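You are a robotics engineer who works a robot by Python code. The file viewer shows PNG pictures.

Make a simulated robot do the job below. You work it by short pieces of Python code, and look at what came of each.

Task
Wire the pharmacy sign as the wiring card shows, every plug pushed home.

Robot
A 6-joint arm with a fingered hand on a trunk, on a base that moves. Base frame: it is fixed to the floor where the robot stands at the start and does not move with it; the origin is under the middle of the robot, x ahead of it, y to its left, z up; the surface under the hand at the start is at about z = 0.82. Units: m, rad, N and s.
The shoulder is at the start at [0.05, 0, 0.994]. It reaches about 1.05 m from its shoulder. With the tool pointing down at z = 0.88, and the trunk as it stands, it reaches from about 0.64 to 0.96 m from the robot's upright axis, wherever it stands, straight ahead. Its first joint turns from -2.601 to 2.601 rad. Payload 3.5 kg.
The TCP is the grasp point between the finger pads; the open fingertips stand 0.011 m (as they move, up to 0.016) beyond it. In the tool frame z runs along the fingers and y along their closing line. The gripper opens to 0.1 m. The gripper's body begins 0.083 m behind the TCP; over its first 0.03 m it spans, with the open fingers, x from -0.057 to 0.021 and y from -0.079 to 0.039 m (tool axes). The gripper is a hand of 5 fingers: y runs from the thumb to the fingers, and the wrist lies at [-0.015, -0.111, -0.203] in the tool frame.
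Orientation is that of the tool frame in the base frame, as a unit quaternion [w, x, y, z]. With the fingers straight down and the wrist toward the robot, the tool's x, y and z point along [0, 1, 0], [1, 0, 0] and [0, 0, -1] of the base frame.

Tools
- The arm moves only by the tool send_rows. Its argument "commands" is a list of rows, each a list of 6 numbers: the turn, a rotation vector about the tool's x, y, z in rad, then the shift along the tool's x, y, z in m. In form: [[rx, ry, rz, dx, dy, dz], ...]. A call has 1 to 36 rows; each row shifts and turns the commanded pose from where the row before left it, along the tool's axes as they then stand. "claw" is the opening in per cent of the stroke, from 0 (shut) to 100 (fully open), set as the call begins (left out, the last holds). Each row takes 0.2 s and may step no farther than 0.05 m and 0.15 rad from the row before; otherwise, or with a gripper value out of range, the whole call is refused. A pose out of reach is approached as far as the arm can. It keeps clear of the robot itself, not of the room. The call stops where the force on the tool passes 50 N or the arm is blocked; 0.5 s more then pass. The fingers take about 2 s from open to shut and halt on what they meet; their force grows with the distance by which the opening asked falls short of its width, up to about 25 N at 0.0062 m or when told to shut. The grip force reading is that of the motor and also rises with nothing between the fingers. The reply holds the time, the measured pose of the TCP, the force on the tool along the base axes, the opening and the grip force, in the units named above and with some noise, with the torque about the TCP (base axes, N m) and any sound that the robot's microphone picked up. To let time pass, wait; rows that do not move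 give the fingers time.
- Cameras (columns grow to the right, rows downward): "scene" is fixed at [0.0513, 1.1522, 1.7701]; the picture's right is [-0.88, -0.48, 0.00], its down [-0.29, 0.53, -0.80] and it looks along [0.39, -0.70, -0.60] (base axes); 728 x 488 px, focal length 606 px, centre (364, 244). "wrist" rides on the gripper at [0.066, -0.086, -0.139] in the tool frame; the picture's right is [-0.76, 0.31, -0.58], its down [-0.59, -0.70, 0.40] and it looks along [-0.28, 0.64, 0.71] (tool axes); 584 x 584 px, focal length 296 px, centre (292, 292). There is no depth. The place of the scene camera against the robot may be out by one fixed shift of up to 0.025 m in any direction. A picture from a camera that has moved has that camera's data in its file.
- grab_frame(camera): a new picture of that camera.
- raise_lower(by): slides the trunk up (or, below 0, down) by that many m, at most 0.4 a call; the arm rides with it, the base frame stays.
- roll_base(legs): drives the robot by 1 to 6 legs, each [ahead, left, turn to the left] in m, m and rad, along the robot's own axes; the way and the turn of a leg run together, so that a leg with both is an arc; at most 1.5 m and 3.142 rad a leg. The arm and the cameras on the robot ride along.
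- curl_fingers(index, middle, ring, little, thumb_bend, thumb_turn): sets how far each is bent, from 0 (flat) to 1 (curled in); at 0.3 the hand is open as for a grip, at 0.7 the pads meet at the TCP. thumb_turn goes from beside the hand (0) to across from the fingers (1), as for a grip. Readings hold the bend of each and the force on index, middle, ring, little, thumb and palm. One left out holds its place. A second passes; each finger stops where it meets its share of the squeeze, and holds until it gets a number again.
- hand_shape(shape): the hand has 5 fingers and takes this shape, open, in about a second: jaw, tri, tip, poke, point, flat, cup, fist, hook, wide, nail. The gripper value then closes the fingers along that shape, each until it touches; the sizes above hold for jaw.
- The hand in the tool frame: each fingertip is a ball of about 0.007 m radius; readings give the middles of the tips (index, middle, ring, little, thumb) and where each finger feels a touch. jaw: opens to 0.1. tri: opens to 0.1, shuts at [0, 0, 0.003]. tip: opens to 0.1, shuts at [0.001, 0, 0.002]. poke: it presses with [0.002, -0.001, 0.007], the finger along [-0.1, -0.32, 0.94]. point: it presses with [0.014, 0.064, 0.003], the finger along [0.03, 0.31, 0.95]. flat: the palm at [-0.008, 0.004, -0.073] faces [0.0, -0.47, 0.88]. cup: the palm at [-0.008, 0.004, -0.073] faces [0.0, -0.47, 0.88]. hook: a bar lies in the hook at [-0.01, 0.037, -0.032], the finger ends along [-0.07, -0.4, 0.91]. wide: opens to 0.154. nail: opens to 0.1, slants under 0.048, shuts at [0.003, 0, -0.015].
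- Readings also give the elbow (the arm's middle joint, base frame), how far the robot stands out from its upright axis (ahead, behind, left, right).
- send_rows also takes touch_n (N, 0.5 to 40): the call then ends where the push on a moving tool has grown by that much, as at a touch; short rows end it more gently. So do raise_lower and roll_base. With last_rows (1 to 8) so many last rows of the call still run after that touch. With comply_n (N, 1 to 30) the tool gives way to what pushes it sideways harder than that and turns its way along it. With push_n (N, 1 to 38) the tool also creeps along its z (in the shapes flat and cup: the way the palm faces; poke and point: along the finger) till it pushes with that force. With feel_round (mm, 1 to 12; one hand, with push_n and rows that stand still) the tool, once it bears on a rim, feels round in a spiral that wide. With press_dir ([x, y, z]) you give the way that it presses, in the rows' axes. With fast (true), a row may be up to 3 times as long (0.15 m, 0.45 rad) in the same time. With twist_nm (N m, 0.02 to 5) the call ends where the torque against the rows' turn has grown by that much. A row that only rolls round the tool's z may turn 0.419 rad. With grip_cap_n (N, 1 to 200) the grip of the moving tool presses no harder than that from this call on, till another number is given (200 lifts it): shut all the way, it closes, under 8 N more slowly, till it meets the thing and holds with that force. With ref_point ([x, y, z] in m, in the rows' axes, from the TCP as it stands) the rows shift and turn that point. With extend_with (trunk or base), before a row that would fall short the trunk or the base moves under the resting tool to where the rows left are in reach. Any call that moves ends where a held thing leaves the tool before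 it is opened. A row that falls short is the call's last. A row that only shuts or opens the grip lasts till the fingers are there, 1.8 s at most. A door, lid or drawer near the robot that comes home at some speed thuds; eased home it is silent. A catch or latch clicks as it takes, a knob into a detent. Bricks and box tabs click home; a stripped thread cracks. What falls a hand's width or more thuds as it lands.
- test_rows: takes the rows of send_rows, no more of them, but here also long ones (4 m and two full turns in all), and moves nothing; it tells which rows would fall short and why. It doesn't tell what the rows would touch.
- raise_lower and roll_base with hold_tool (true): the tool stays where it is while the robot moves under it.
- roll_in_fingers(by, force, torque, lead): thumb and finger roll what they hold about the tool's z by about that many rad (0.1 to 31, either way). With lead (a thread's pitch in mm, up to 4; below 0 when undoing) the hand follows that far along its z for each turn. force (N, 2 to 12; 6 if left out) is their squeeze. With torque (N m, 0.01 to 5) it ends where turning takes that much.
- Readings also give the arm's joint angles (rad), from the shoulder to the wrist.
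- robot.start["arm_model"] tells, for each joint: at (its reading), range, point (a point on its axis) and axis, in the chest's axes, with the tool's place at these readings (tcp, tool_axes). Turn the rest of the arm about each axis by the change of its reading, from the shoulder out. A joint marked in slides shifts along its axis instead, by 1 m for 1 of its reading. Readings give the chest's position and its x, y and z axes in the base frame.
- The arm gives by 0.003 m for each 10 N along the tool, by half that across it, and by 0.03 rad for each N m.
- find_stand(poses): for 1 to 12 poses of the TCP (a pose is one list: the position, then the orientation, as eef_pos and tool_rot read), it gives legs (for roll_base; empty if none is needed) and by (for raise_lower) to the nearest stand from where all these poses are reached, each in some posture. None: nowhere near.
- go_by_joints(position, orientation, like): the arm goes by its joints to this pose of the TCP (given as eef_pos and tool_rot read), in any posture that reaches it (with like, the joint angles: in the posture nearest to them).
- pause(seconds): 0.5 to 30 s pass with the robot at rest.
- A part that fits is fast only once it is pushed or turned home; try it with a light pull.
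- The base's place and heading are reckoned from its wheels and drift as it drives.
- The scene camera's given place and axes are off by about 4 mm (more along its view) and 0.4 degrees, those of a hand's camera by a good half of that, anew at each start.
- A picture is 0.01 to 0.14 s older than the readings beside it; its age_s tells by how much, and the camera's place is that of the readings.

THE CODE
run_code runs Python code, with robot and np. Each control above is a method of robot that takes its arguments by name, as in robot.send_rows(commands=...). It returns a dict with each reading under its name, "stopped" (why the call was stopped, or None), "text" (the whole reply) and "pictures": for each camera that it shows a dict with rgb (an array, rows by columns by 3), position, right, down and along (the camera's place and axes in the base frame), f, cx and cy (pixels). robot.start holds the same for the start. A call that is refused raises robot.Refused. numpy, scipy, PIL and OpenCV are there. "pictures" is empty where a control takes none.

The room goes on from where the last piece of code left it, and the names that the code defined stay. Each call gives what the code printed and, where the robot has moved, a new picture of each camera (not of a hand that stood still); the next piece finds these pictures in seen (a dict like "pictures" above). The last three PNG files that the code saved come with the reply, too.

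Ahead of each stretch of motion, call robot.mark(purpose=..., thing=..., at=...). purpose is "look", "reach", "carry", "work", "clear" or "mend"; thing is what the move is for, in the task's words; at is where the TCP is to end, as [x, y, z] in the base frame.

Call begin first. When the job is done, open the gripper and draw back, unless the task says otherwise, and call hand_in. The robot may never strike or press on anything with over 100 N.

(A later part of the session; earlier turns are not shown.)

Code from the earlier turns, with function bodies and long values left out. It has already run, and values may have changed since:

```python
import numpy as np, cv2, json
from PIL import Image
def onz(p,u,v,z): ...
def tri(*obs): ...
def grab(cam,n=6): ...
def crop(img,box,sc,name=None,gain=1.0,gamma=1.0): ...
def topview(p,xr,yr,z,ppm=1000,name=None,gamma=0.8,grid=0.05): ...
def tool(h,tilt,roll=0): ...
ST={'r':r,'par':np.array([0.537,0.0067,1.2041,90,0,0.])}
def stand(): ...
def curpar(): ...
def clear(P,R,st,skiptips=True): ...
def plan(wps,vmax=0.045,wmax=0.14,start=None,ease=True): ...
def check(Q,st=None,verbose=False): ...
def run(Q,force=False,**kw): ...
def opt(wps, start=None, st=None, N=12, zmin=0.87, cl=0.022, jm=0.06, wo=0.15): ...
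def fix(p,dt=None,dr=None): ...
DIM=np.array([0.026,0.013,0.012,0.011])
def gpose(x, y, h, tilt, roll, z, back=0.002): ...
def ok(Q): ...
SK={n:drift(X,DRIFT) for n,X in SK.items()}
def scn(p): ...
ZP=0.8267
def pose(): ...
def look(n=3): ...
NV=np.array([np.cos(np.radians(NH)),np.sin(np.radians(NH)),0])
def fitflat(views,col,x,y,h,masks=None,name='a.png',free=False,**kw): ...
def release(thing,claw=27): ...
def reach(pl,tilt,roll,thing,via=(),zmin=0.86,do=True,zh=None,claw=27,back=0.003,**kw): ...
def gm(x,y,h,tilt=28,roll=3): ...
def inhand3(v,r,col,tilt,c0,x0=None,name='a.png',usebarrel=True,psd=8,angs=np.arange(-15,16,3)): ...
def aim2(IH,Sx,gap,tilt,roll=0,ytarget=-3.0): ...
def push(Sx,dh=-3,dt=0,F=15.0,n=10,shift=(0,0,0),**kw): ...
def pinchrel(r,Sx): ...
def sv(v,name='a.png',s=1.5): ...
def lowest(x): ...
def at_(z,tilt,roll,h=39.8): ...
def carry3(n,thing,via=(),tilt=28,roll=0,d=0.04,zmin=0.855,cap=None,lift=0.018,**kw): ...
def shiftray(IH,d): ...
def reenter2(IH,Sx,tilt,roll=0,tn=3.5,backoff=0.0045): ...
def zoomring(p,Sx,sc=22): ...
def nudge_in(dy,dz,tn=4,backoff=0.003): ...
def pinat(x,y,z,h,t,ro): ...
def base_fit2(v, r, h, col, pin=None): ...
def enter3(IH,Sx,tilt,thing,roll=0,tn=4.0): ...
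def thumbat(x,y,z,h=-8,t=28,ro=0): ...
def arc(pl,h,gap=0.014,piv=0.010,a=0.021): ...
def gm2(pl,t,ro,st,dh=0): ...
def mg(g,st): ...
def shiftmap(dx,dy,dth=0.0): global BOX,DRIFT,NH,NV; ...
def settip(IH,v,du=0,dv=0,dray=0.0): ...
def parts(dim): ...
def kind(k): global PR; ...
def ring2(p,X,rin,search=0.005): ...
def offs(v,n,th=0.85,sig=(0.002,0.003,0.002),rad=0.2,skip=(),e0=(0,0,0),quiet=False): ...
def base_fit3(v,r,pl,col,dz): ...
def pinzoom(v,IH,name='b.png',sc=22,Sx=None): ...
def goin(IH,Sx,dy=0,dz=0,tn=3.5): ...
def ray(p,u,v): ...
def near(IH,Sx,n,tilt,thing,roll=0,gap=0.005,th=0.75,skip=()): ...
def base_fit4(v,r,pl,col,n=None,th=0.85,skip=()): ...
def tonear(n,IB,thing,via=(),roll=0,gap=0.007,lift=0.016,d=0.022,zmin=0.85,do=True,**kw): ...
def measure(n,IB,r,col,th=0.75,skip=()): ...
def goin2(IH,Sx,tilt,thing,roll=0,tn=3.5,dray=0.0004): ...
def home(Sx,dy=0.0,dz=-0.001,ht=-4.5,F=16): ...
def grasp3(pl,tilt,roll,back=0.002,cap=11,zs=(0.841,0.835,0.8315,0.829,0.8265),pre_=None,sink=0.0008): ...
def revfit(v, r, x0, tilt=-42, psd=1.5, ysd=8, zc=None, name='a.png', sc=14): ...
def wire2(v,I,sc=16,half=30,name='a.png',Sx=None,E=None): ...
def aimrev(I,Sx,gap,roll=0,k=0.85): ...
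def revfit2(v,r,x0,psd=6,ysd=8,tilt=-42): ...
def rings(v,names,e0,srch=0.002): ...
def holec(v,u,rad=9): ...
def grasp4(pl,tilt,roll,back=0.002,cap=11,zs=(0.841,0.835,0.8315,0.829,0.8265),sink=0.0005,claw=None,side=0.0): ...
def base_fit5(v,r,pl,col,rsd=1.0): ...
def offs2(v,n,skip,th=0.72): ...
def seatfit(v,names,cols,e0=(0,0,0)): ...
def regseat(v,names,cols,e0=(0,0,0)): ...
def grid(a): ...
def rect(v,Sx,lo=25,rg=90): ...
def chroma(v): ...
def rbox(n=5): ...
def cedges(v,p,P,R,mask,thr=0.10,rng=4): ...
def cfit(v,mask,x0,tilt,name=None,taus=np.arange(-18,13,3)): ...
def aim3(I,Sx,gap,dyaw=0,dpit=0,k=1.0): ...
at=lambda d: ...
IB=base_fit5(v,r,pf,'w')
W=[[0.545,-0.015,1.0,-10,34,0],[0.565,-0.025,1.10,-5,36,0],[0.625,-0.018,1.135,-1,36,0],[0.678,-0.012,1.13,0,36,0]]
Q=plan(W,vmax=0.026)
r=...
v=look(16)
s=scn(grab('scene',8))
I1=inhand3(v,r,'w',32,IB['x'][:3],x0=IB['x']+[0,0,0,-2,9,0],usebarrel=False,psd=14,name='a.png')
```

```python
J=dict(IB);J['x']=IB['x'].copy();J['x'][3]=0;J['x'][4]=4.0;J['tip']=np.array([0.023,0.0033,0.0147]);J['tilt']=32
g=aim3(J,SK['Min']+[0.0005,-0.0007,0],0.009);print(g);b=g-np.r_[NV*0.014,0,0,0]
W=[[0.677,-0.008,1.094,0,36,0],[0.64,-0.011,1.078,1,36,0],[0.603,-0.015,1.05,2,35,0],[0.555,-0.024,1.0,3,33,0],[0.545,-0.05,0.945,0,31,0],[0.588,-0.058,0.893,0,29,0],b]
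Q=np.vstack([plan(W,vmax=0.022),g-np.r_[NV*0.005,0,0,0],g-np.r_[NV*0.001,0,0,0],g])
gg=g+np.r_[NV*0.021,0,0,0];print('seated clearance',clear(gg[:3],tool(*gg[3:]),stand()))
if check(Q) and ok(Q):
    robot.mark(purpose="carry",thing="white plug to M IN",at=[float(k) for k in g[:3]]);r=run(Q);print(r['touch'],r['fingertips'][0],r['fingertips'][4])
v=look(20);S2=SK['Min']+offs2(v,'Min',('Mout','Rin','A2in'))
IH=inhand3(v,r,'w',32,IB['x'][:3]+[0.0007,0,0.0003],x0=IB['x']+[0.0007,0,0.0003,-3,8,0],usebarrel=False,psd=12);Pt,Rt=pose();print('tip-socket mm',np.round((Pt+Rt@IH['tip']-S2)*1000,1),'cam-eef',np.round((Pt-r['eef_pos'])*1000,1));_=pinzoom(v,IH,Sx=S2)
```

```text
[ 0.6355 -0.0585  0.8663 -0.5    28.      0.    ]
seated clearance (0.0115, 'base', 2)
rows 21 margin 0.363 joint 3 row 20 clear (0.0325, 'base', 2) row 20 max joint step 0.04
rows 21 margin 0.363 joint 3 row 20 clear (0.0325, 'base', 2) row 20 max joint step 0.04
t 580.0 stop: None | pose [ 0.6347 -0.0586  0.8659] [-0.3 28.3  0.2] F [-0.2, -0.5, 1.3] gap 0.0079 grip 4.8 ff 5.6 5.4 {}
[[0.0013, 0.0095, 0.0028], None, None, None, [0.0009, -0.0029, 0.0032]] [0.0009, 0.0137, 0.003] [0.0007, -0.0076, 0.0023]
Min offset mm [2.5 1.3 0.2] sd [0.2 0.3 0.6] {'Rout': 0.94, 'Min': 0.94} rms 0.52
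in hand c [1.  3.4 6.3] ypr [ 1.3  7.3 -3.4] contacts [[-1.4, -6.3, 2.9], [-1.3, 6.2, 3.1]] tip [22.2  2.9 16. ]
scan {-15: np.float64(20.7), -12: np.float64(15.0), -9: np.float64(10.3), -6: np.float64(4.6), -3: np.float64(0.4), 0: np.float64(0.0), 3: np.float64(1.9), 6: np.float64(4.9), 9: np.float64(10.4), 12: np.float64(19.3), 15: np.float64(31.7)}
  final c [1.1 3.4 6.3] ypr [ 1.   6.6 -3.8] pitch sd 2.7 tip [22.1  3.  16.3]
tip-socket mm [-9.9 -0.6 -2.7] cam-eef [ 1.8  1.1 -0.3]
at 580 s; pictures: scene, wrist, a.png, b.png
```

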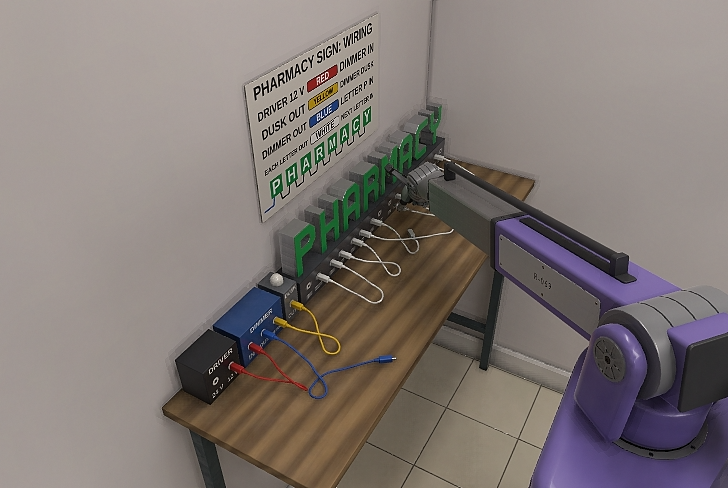

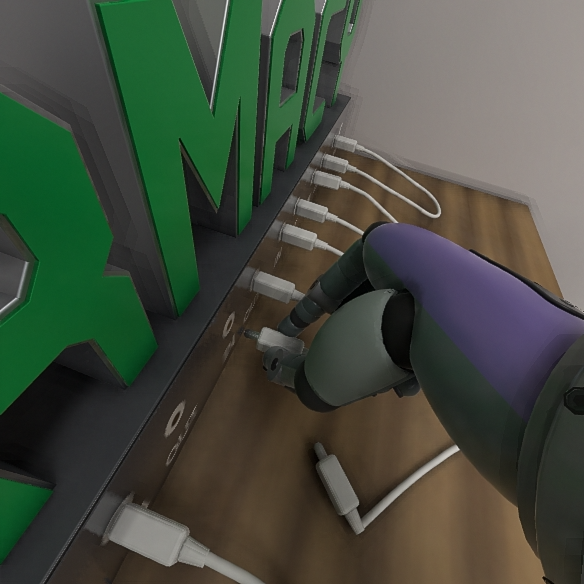

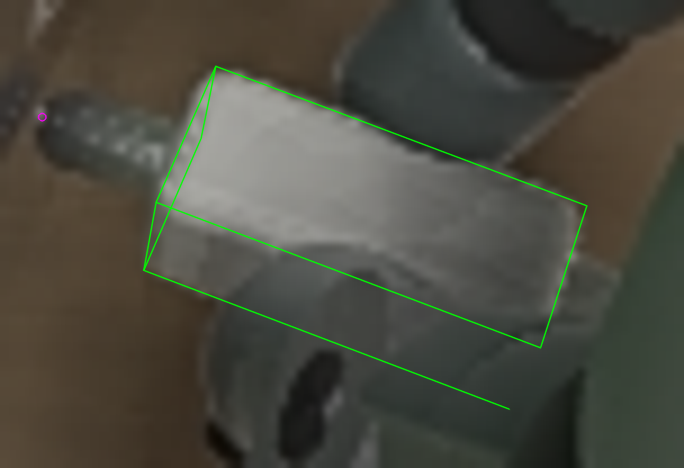

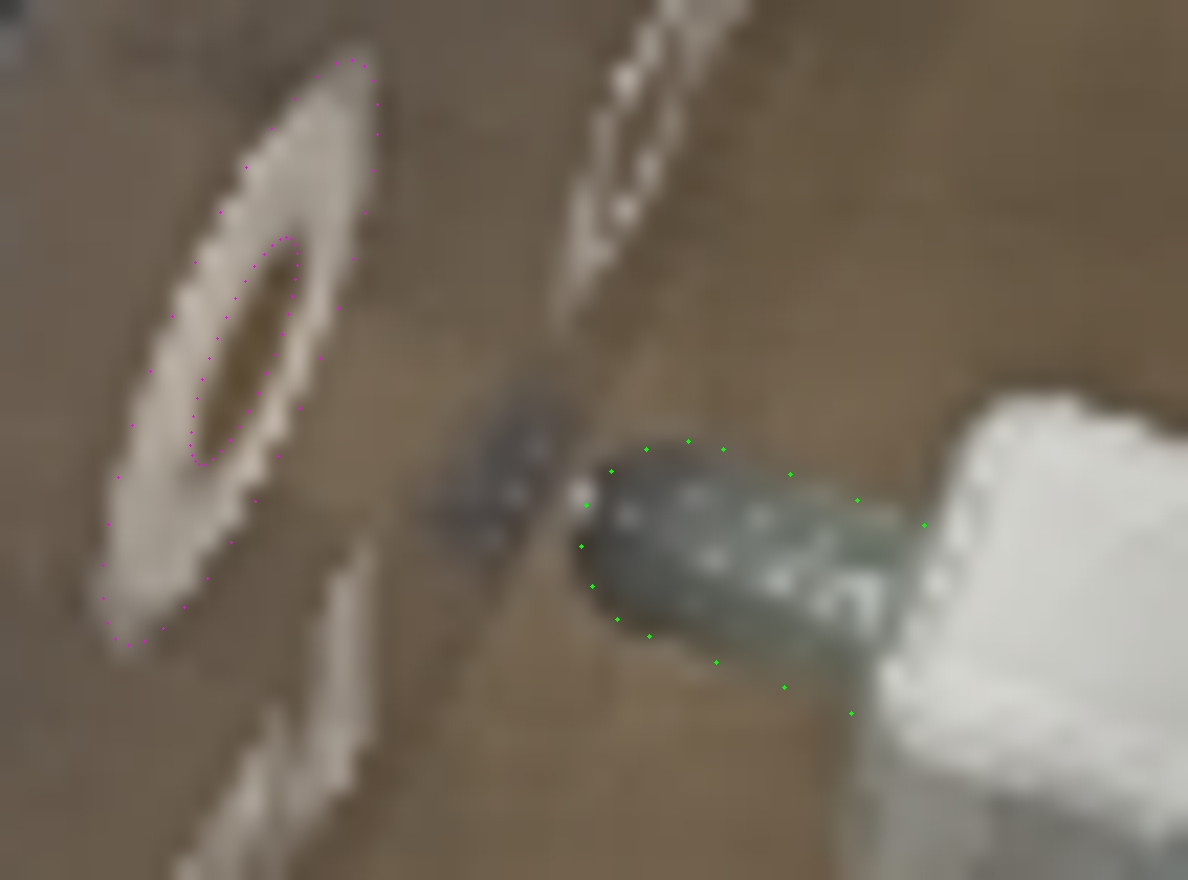

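```python
def goin3(I,Sx,thing,tn=2.8,ex=(0,0)):
    p=curpar();Pt,Rt=pose();d=Pt+Rt@I['tip']-Sx;gap=-d@NV;lat=d+gap*NV;s_=np.r_[-lat+[0,ex[0],ex[1]],0,0,0];at=lambda k:p+s_+np.r_[NV*(gap+k),0,0,0]
    robot.mark(purpose="work",thing=thing,at=[float(k) for k in at(DIM[3])[:3]])
    ds=[k for k in (-0.0065,-0.003,-0.001,0.0007,0.0024,0.0043,0.0063) if k>-gap+0.001]
    P0=np.array(ST['r']['eef_pos']);r=run(np.array([at(k) for k in ds]),touch_n=tn,force=True);v=look(16);adv=np.array(r['eef_pos'])-P0
    print('advance',np.round(adv*1000,1),'depth mm',round((adv@NV-gap)*1000,1),r['touch'],r['fingertips'][0],r['fingertips'][4]);return r,v
Sx=S2;r,v=goin3(IH,Sx,"white plug into M IN");e_=offs2(v,'Rout',('Mout','Rin','A2in','Min','Aout'));Sx=SK['Min']+e_;pinchrel(r,Sx);Image.fromarray(rect(v,Sx,25,150)).save('a.png')
```

```text
rows 7 margin 0.306 joint 3 row 6 clear (0.0152, 'base', 2) row 6 max joint step 0.00
t 582.0 stop: stopped in row 7: the force on the tool changed by as much as was asked; the commanded pose now lies on the row's line, as far along as the tool got | pose [ 0.6479 -0.0574  0.8697] [-0.2 28.4  0.2] F [-0.3, 0.6, 0.1] gap 0.0072 grip 6.7 ff 7.5 8.1 {}
advance [13.2  1.2  3.8] depth mm 3.3 [[0.0004, 0.0101, 0.0029], None, None, None, [0.0013, -0.0031, 0.0035]] [0.0009, 0.0137, 0.003] [0.0007, -0.0076, 0.0023]
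Rout offset mm [1.8 0.  0.4] sd [0.4 0.4 1.9] {'Rout': 0.93} rms 0.42
pinch-socket mm [-22.2  -1.2   2.6]
grazing 10.270178832210803
at 582 s; pictures: scene, wrist, a.png
```

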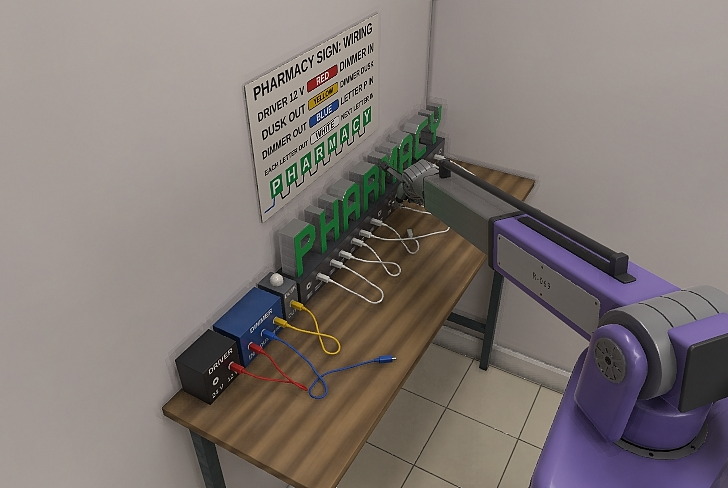

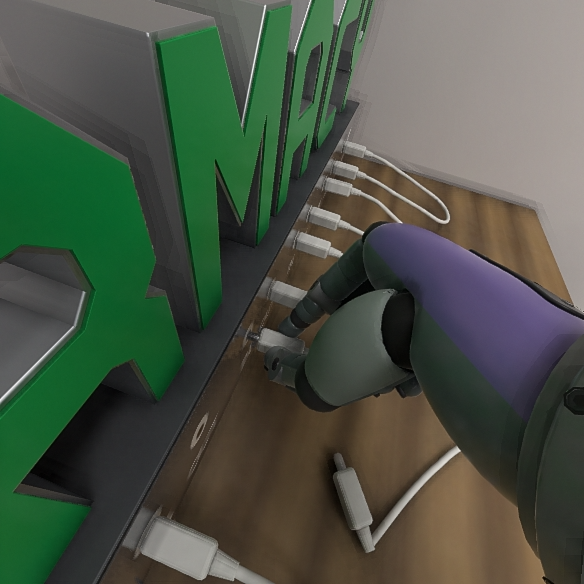

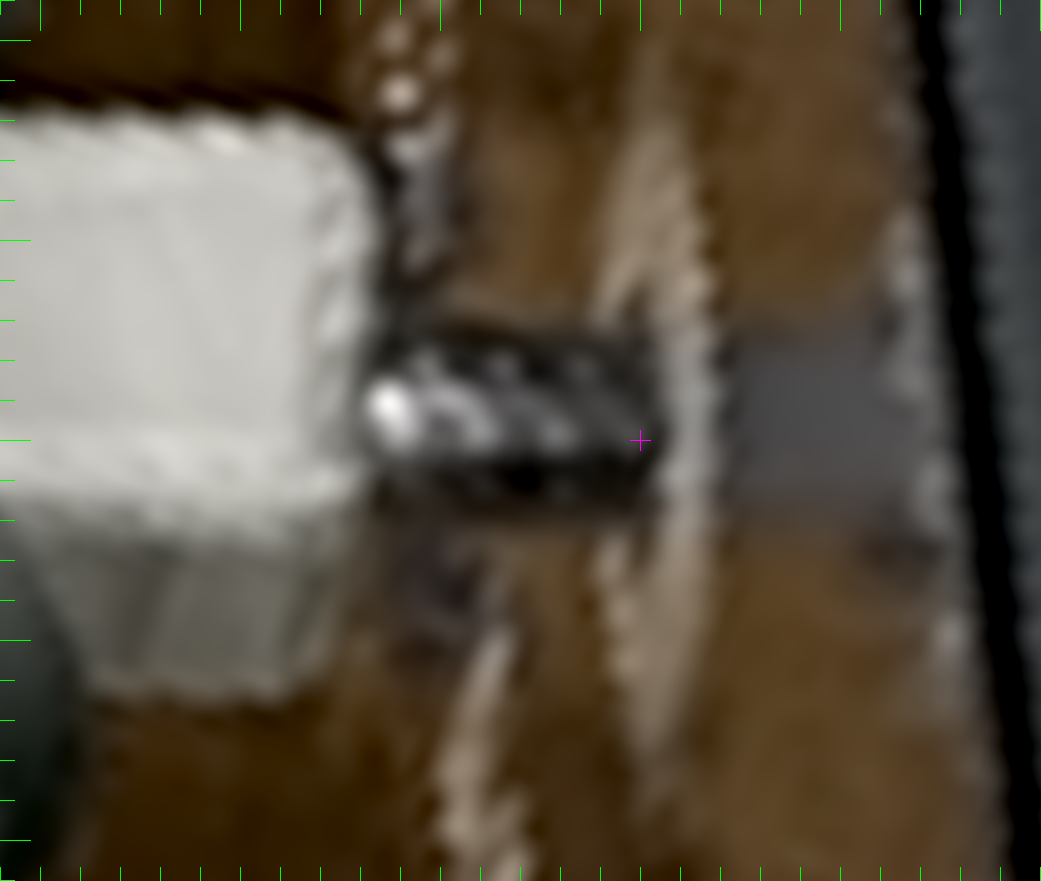

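```python
r,v,m=home(Sx,dy=0.0018,dz=0.0,ht=-3.5);print(r.get('heard'))
```

```text
rows 10 margin 0.319 joint 3 row 2 clear (0.0202, 'base', 2) row 0 max joint step 0.04
t 584.2 stop: None | pose [ 0.6555 -0.0577  0.8697] [-3.7 28.  -0.3] F [-13.6, 0.7, 1.5] gap 0.0083 grip 21.7 ff 20.5 23.3 {'mean force': [-11.51, 0.68, 1.09]}
pinch-socket mm [-18.6  -1.6   5.5]
[[-0.0011, 0.0124, 0.0004], None, None, None, [-0.002, 0.0002, 0.0003]] [0.0011, 0.0157, 0.0026] [-0.0027, -0.0053, 0.0012]
None
at 584 s; pictures: scene, wrist, a.png
```

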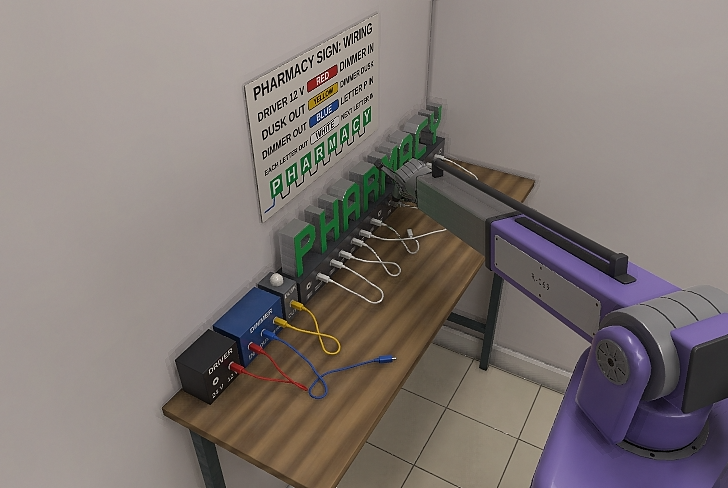

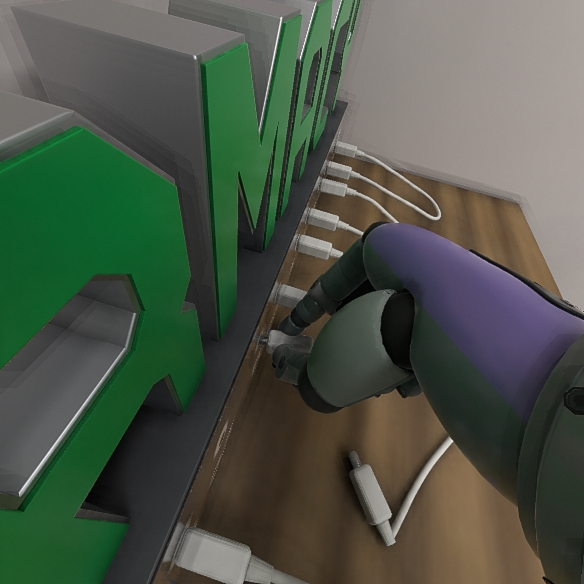

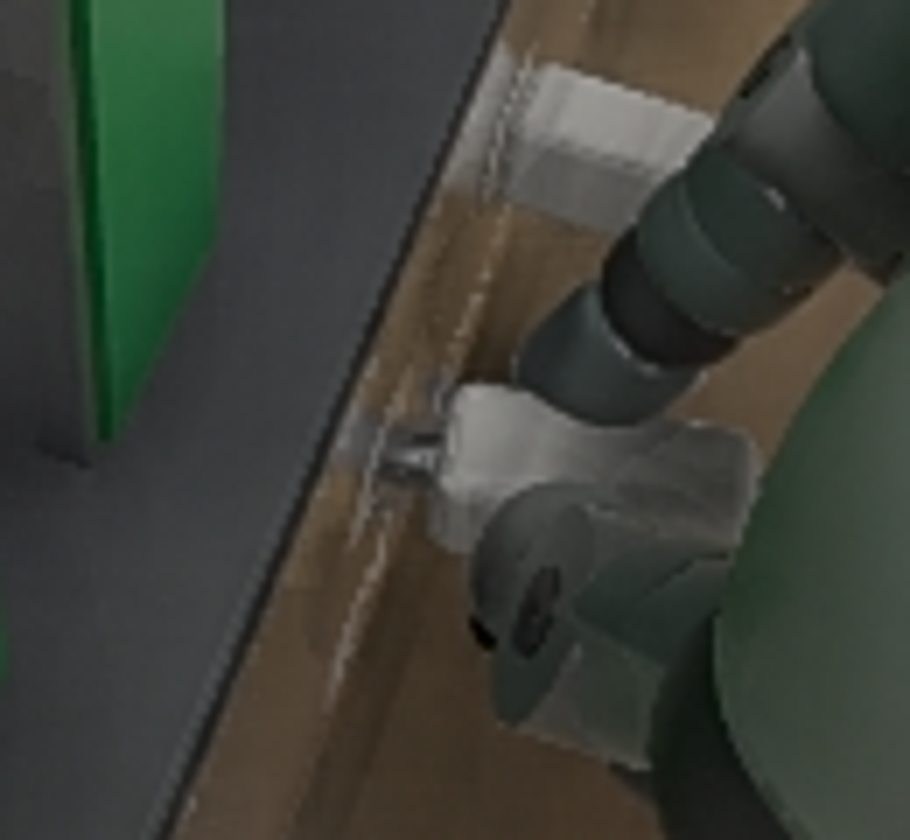

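```python
r,v=push(Sx,dh=1.0,shift=(0,0.0034,-0.0022),F=17,n=9);pinchrel(r,Sx);print(r['touch'],r['fingertips'][0],r['fingertips'][4],r.get('heard'))
crop(v['rgb'],(205,275,335,395),7,name='a.png',gamma=0.8)
```

```text
rows 9 margin 0.282 joint 3 row 0 clear (0.0132, 'base', 2) row 2 max joint step 0.01
t 586.5 stop: None | pose [ 0.6593 -0.0549  0.8699] [-2.9 27.8 -0.3] F [-16.6, 1.1, 4.1] gap 0.0085 grip 21.7 ff 20.8 21.9 {'mean force': [-12.79, 0.58, 3.27], 'heard': 'snap'}
pinch-socket mm [-10.6   2.    3.5]
[[0.0009, 0.0118, 0.0029], None, None, None, [-0.0001, -0.0005, 0.002]] [0.0011, 0.0157, 0.0026] [0.0002, -0.0054, 0.0012] snap
at 587 s; pictures: scene, wrist, a.png
```

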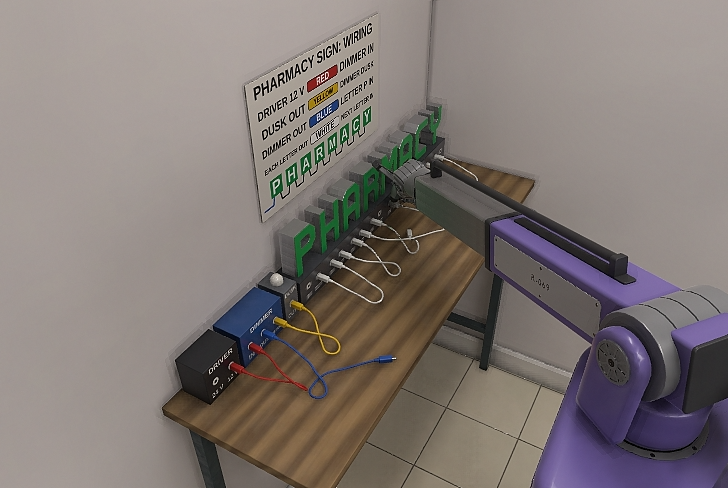

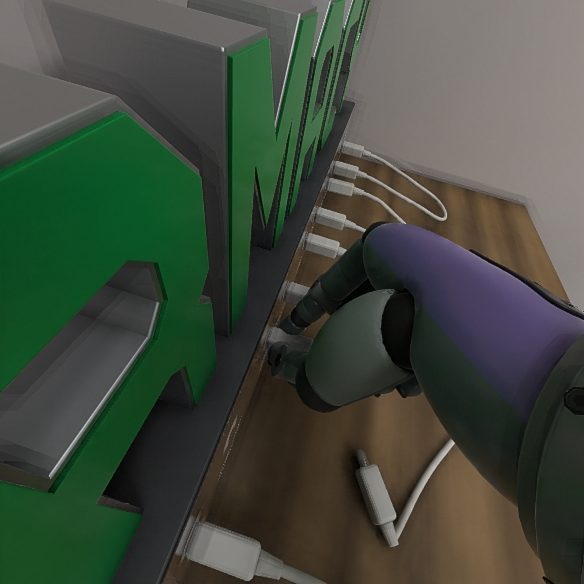

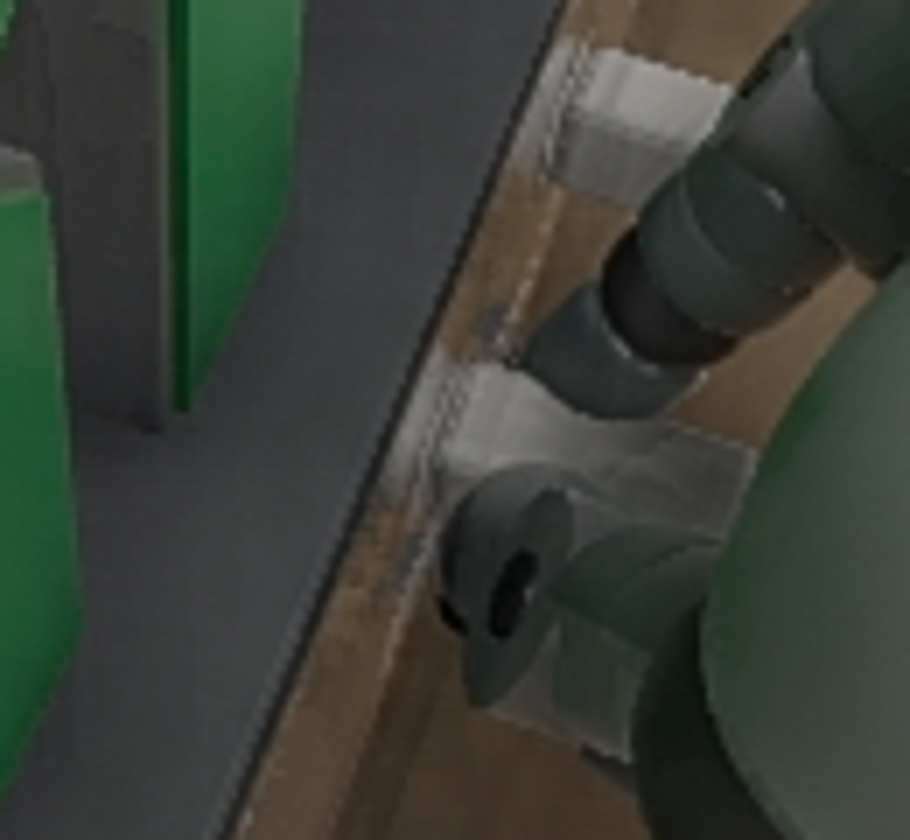

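```python
r=release("white plug in M IN",claw=27);v=look(12);p=fix(v)
topview(p,(0.46,0.68),(-0.13,0.08),ZP,4500,'b.png');s=scn(grab('scene',12));topview(s,(0.44,0.70),(-0.16,0.10),ZP,3400,'c.png')
X=onz(p,362,490,ZP);print(X)
```

```text
t 589.9 stop: None | pose [ 0.6541 -0.056   0.8909] [-2.5 28.1  0. ] F [0.7, -0.2, 0.2] gap 0.026 grip 0.0 ff 0.0 0.0 {}
[ 0.582  -0.011   0.8267]
at 590 s; pictures: scene, wrist, b.png, c.png
```

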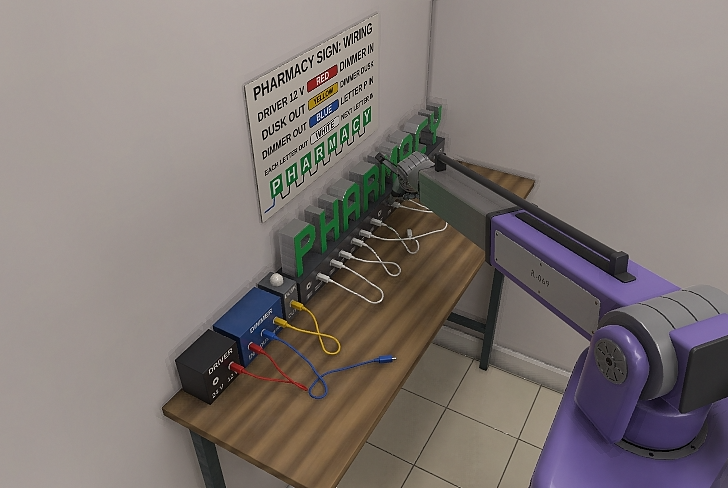

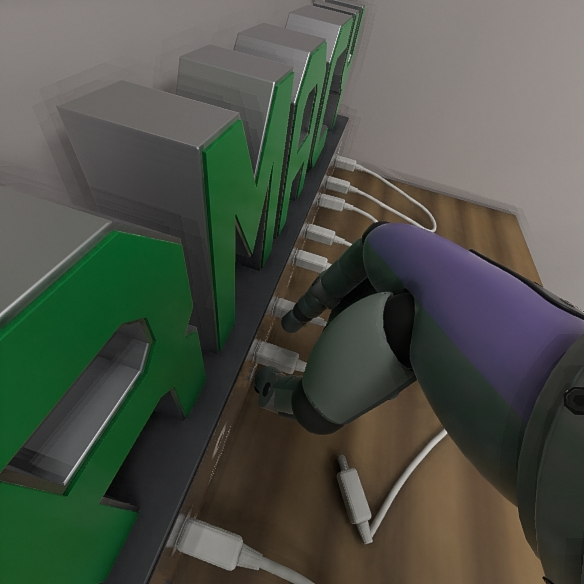

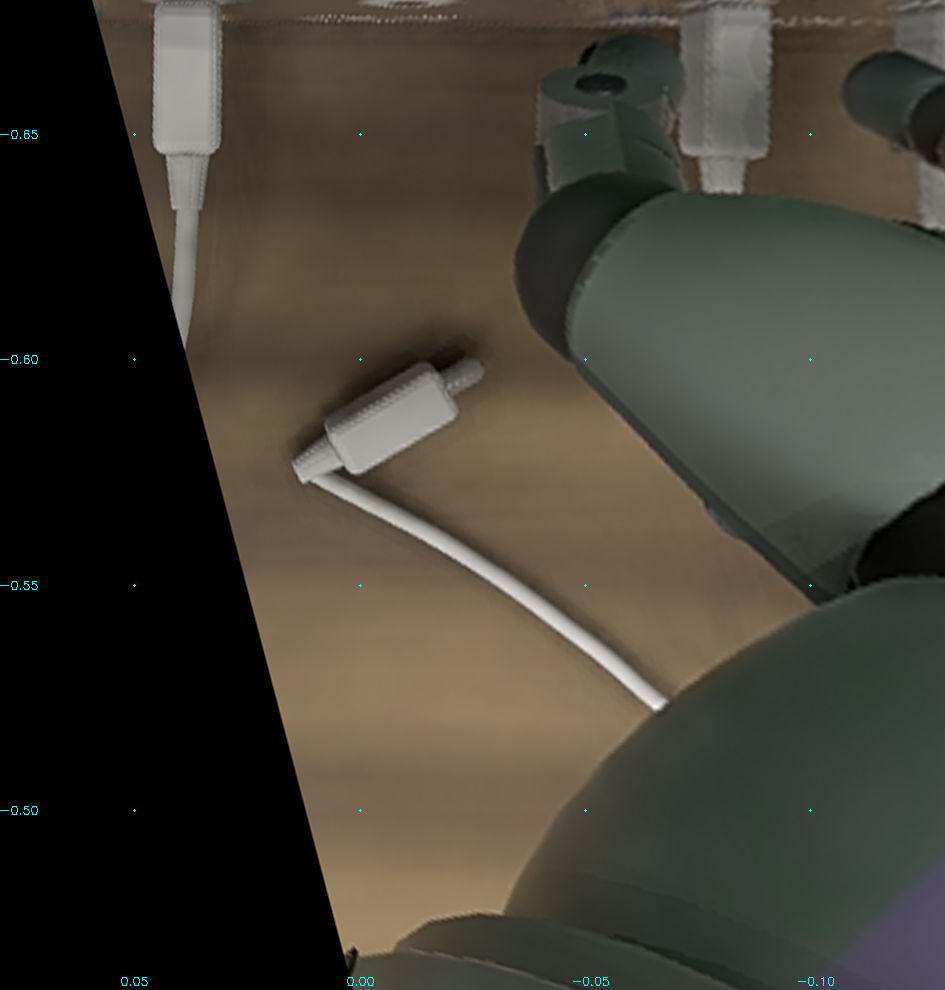

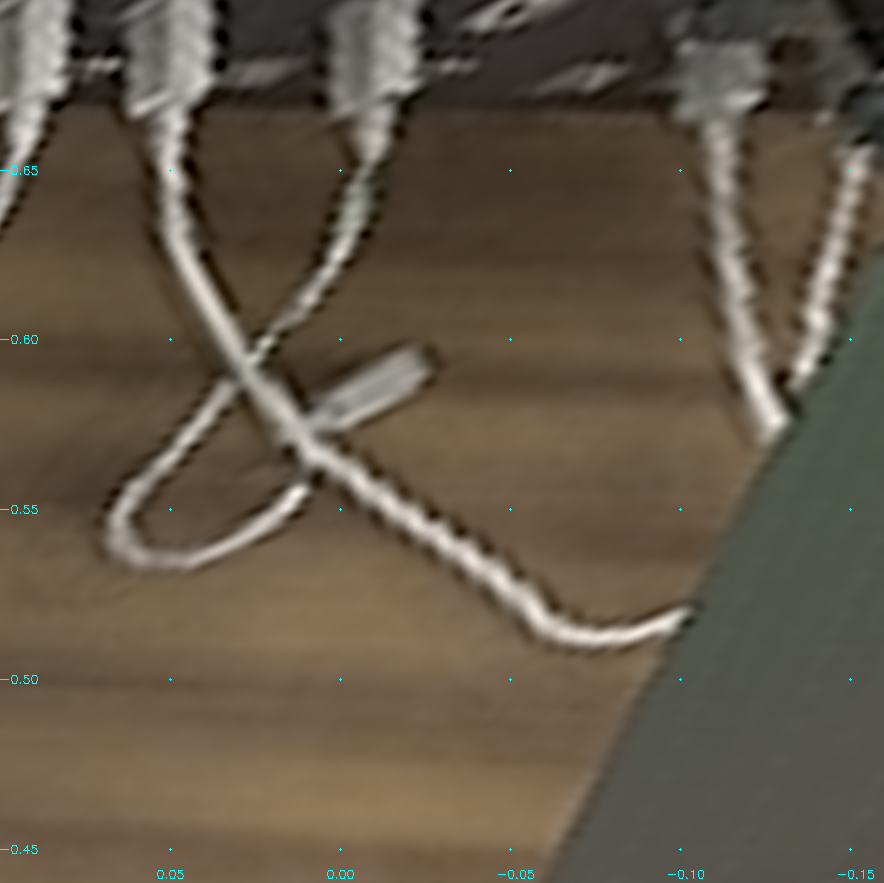

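```python
pf=fitflat([p],'w',0.587,-0.0075,-60,masks=[None])
for t in (28,31,34):
    print(t,[(h,ro,gm(pf[0],pf[1],h,t,ro)) for h in (pf[2].round(),) for ro in (2,4)],clear(*(lambda g:(g[:3],tool(*g[3:])))(gpose(*pf,t,2.5,0.83)),stand()))
```

```text
flat [ 0.5873 -0.0067  0.8267] [-59.7   0.   -0.1]
28 [(np.float64(-60.0), 2, ' 0.20  0.23/3 c0.010'), (np.float64(-60.0), 4, ' 0.22  0.25/3 c0.015')] (0.0112, 'letters', 14)
31 [(np.float64(-60.0), 2, ' 0.23  0.26/3 c0.014'), (np.float64(-60.0), 4, ' 0.25  0.28/3 c0.013')] (0.0137, 'table', 6)
34 [(np.float64(-60.0), 2, ' 0.26  0.28/3 c0.010'), (np.float64(-60.0), 4, ' 0.28  0.30/3 c0.010')] (0.0103, 'table', 6)
at 590 s; pictures: a.png
```

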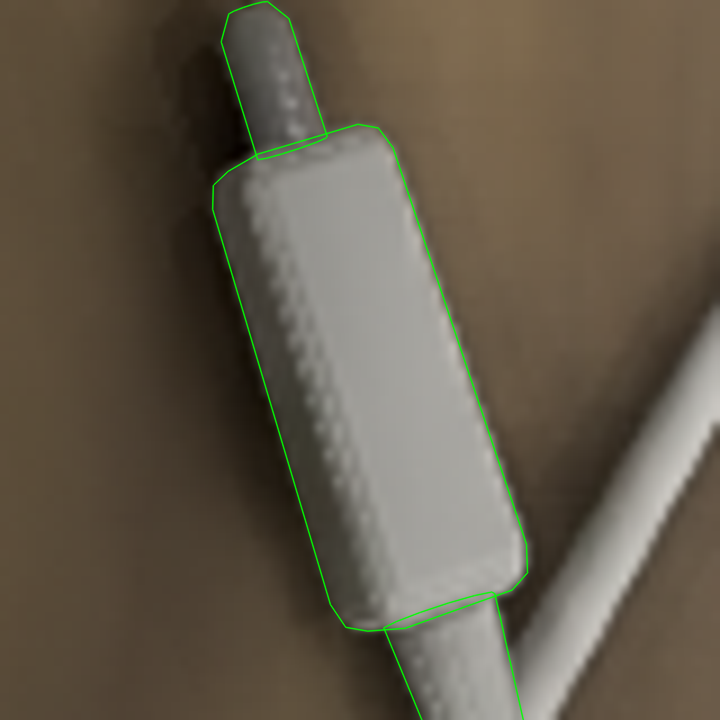

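```python
pl=pf.copy();r=reach(pl+[0.0015,0.001,0],31,2.5,"white lead's second plug (for R OUT)",via=[[0.612,-0.032,0.888,-22,30,1]],back=0.001,zmin=0.864,cl=0.016)
v=look(10);pf=fitflat([fix(v)],'w',*pl);topview(fix(v),(0.52,0.65),(-0.07,0.06),ZP,6000,'b.png')
```

```text
rows 10 margin 0.258 joint 3 row 9 clear (0.0158, 'letters', 12) row 9 max joint step 0.19
rows 10 margin 0.258 joint 3 row 9 clear (0.0158, 'letters', 12) row 9 max joint step 0.19
t 592.3 stop: None | pose [ 0.5867 -0.0023  0.8503] [-60.   31.4   2.4] F [-0.4, 0.2, 0.5] gap 0.026 grip 0.1 ff 0.1 0.1 {}
flat [ 0.5868 -0.0068  0.8267] [-62.5  -0.    0. ]
at 592 s; pictures: scene, wrist, a.png, b.png
```

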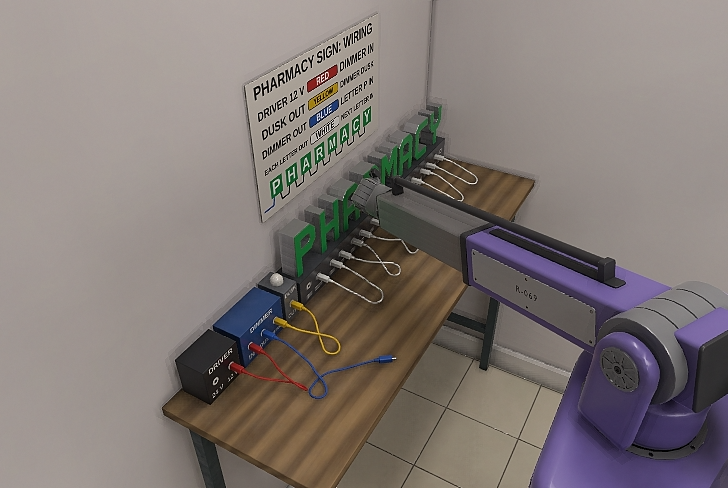

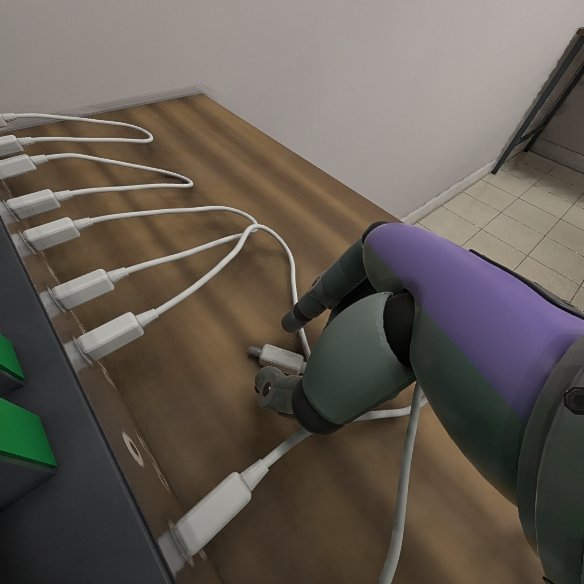

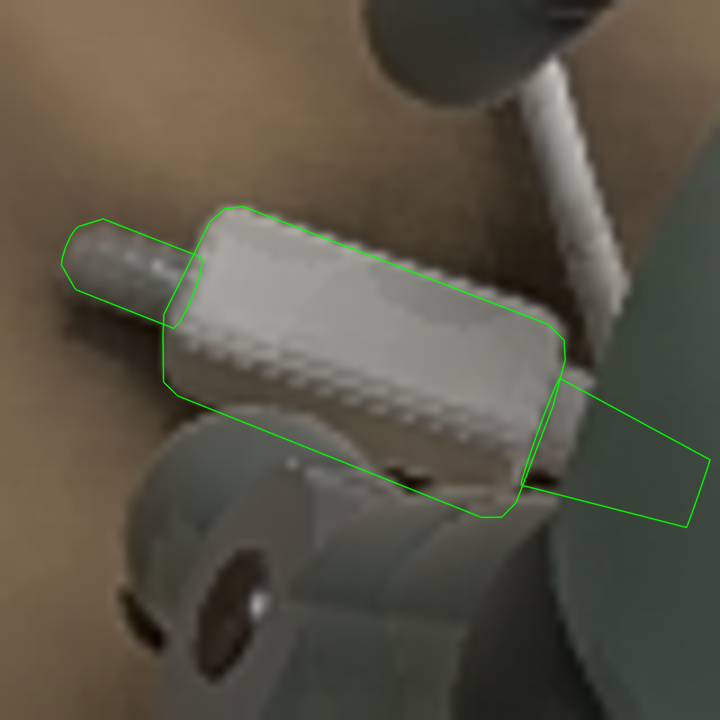

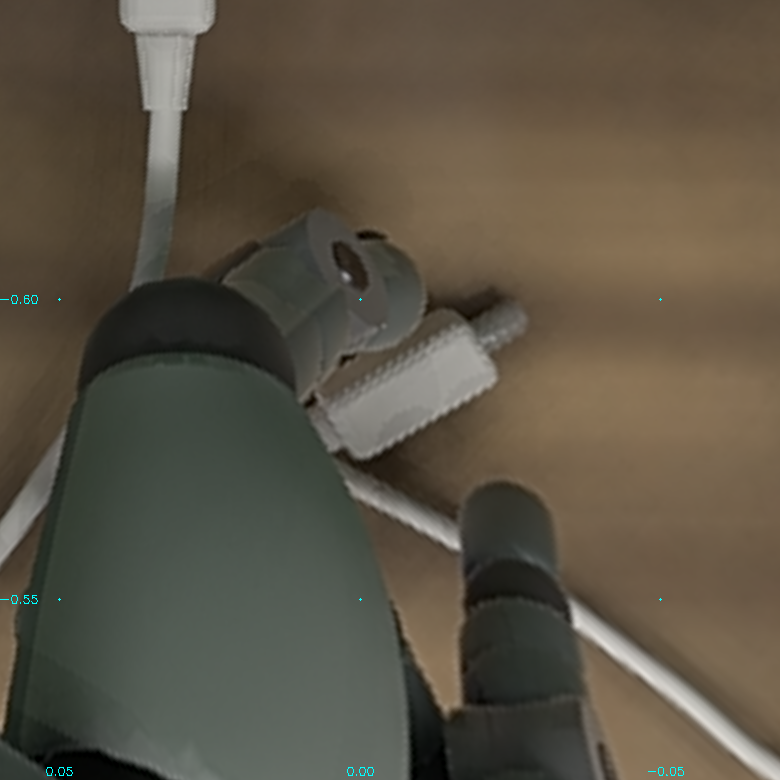

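```python
pf=np.array([0.5868,-0.0068,-60.5]);r,vg=grasp4(pf,31,2.2,back=0.002,cap=11,side=0.002,sink=0.0008);v=look(16);IB=base_fit5(v,r,pf,'w');_=pinzoom(v,IB);VT=v
```

```text
rows 5 margin 0.219 joint 3 row 4 clear (0.0103, 'table', 6) row 4 max joint step 0.01
t 594.2 stop: stopped in row 5: the force on the tool changed by as much as was asked; the commanded pose now lies on the row's line, as far along as the tool got | pose [ 0.5878 -0.0001  0.8326] [-60.4  31.3   2.3] F [-0.4, 0.0, 1.1] gap 0.0256 grip 0.0 ff 0.3 0.0 {}
tips [0.8283 0.8308]
t 596.1 stop: None | pose [ 0.588  -0.0001  0.8323] [-60.4  31.3   2.3] F [-0.1, 0.2, 0.8] gap 0.011 grip 4.3 ff 4.4 5.0 {}
[[0.0007, 0.0077, 0.0036], None, None, None, [-0.0008, -0.0045, 0.0027]] [0.001, 0.0131, 0.0031] [0.0, -0.0101, 0.0013]
on table: c [0.6 1.9 6.3] tip [20.5  1.7 18.4] ypr [ 0.3 -0.2 -2.5] pinch in plug [-2.2  0.2  3.5] dz -0.6
at 596 s; pictures: scene, wrist, a.png, b.png
```

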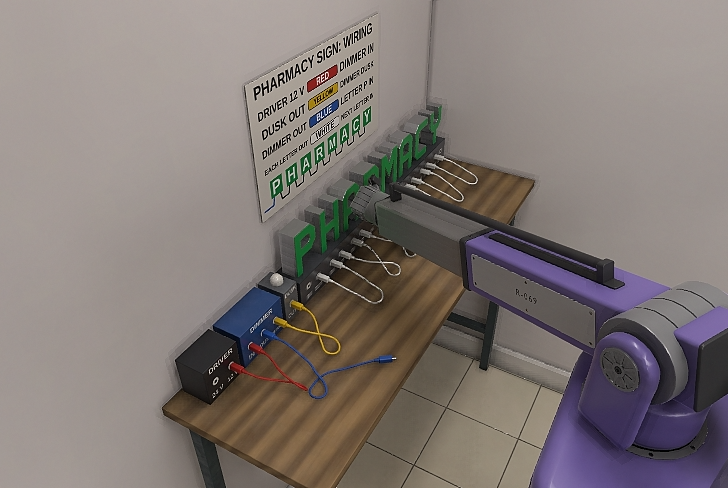

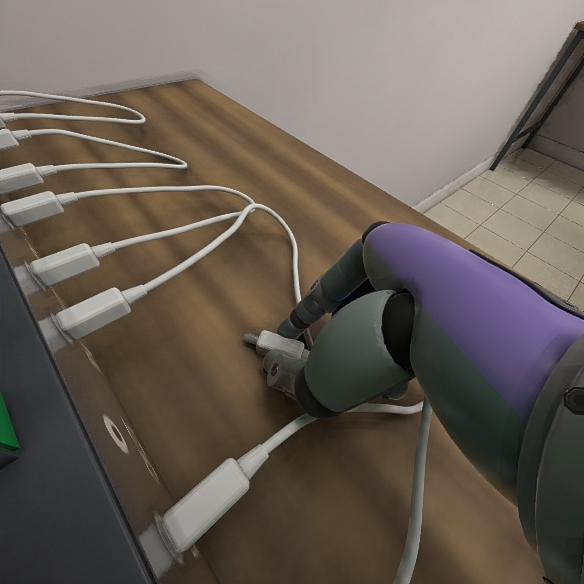

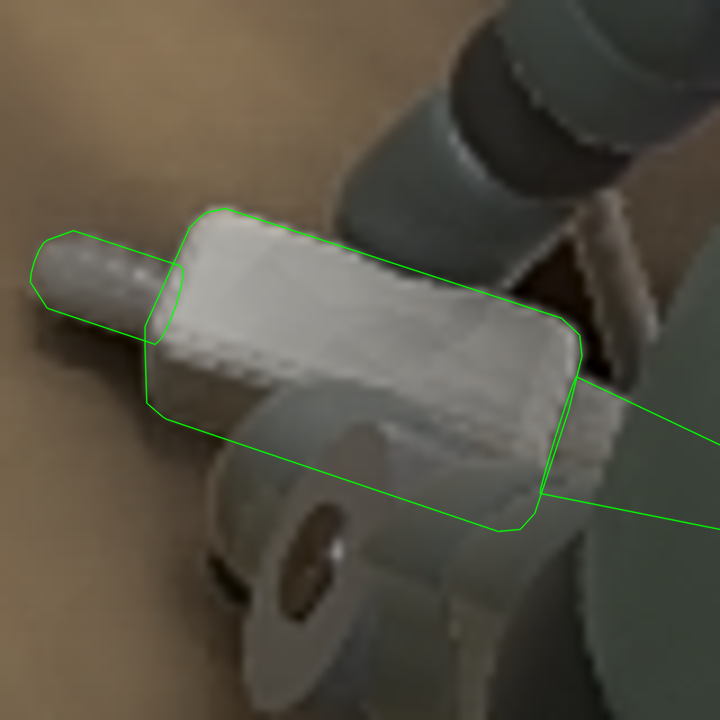

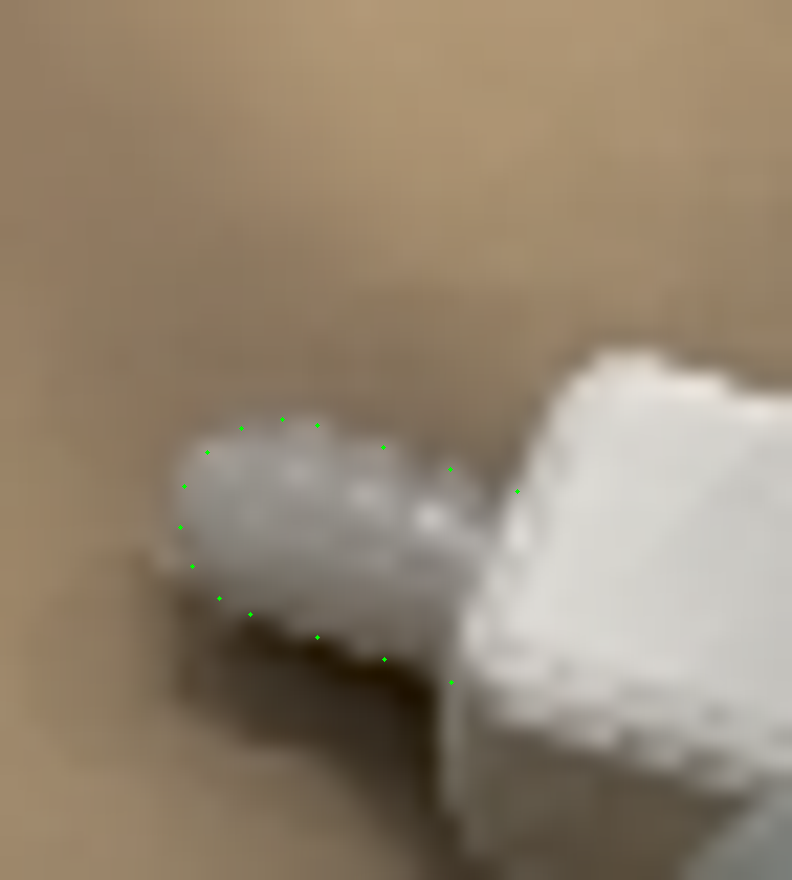

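```python
import inspect
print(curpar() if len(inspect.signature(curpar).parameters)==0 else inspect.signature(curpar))
print(IB)
print(SK)
```

```text
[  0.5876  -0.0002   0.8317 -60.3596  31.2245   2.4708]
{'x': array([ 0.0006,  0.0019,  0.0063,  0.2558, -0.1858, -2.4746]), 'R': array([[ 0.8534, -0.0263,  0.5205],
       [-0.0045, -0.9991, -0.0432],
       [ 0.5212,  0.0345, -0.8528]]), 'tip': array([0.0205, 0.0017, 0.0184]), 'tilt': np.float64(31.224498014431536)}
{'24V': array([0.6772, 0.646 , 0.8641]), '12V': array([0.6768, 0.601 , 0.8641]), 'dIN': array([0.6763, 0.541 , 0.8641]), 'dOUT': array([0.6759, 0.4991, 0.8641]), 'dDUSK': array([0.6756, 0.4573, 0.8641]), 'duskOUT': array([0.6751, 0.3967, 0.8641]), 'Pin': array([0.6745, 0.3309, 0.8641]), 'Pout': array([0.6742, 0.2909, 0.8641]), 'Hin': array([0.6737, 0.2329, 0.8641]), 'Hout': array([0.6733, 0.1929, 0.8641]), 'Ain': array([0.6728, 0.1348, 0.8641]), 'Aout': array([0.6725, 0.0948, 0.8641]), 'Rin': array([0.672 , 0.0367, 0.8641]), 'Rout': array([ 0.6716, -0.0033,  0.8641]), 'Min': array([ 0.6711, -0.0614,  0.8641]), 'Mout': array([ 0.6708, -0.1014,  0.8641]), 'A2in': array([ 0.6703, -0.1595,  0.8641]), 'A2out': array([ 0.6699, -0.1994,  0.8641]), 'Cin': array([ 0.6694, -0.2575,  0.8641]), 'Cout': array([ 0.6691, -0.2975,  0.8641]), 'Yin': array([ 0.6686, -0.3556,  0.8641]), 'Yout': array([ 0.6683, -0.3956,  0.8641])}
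at 596 s; pictures: none, as the robot has not moved
```

```python
thing="white plug (R OUT)"
Q=tonear('Rout',IB,thing,via=[np.array([0.595,-0.005,0.862,-30,31,1])],lift=0.016,gap=0.008,do=False)
print(np.round(Q,3))
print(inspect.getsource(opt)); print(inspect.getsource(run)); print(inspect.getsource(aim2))
v=look(4)
Image.fromarray(v['rgb']).save('a.png')
```

```text
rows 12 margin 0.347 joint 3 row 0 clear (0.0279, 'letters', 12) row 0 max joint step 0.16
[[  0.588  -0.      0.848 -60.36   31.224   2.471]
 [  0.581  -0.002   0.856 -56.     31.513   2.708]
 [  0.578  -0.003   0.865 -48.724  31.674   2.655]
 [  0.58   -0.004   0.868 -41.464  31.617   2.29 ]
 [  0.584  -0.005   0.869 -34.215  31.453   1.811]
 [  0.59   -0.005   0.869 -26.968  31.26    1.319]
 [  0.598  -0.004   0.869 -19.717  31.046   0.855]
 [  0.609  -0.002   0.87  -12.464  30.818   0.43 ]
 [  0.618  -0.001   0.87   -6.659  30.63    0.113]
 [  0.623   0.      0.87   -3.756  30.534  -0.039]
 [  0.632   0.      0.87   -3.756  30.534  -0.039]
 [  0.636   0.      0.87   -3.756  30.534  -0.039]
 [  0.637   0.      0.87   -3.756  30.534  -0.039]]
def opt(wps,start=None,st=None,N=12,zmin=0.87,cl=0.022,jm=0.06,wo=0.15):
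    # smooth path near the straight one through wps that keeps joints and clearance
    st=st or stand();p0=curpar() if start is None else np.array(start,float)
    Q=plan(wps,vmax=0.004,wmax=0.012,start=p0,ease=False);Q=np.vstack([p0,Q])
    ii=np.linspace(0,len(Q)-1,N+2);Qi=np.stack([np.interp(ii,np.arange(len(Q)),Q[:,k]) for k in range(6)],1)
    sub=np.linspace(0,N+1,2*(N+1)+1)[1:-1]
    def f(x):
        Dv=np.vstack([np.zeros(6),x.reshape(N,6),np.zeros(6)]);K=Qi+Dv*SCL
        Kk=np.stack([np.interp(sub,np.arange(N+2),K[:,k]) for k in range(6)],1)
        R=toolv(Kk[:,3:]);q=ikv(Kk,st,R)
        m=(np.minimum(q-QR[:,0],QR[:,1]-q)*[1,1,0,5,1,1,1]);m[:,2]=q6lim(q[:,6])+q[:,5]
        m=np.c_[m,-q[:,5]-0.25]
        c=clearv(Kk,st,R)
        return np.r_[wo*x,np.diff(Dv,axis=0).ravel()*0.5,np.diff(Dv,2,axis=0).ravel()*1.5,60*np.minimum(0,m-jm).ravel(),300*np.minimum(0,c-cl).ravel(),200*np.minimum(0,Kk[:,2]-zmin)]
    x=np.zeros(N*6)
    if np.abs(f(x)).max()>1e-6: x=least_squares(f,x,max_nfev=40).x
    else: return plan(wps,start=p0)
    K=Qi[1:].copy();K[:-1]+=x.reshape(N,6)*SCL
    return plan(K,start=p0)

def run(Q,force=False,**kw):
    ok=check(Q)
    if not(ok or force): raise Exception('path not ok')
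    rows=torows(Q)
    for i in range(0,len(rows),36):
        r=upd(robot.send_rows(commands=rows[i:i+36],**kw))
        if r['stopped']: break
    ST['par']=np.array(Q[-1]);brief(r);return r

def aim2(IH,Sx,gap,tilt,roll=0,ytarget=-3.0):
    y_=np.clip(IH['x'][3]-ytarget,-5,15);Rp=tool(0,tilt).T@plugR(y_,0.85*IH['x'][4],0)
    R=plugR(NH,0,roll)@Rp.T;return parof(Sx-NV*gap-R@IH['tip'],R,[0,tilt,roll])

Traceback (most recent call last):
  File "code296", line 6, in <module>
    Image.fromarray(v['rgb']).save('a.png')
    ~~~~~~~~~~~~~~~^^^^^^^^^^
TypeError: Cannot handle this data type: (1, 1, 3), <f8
at 596 s; pictures: scene, wrist
```

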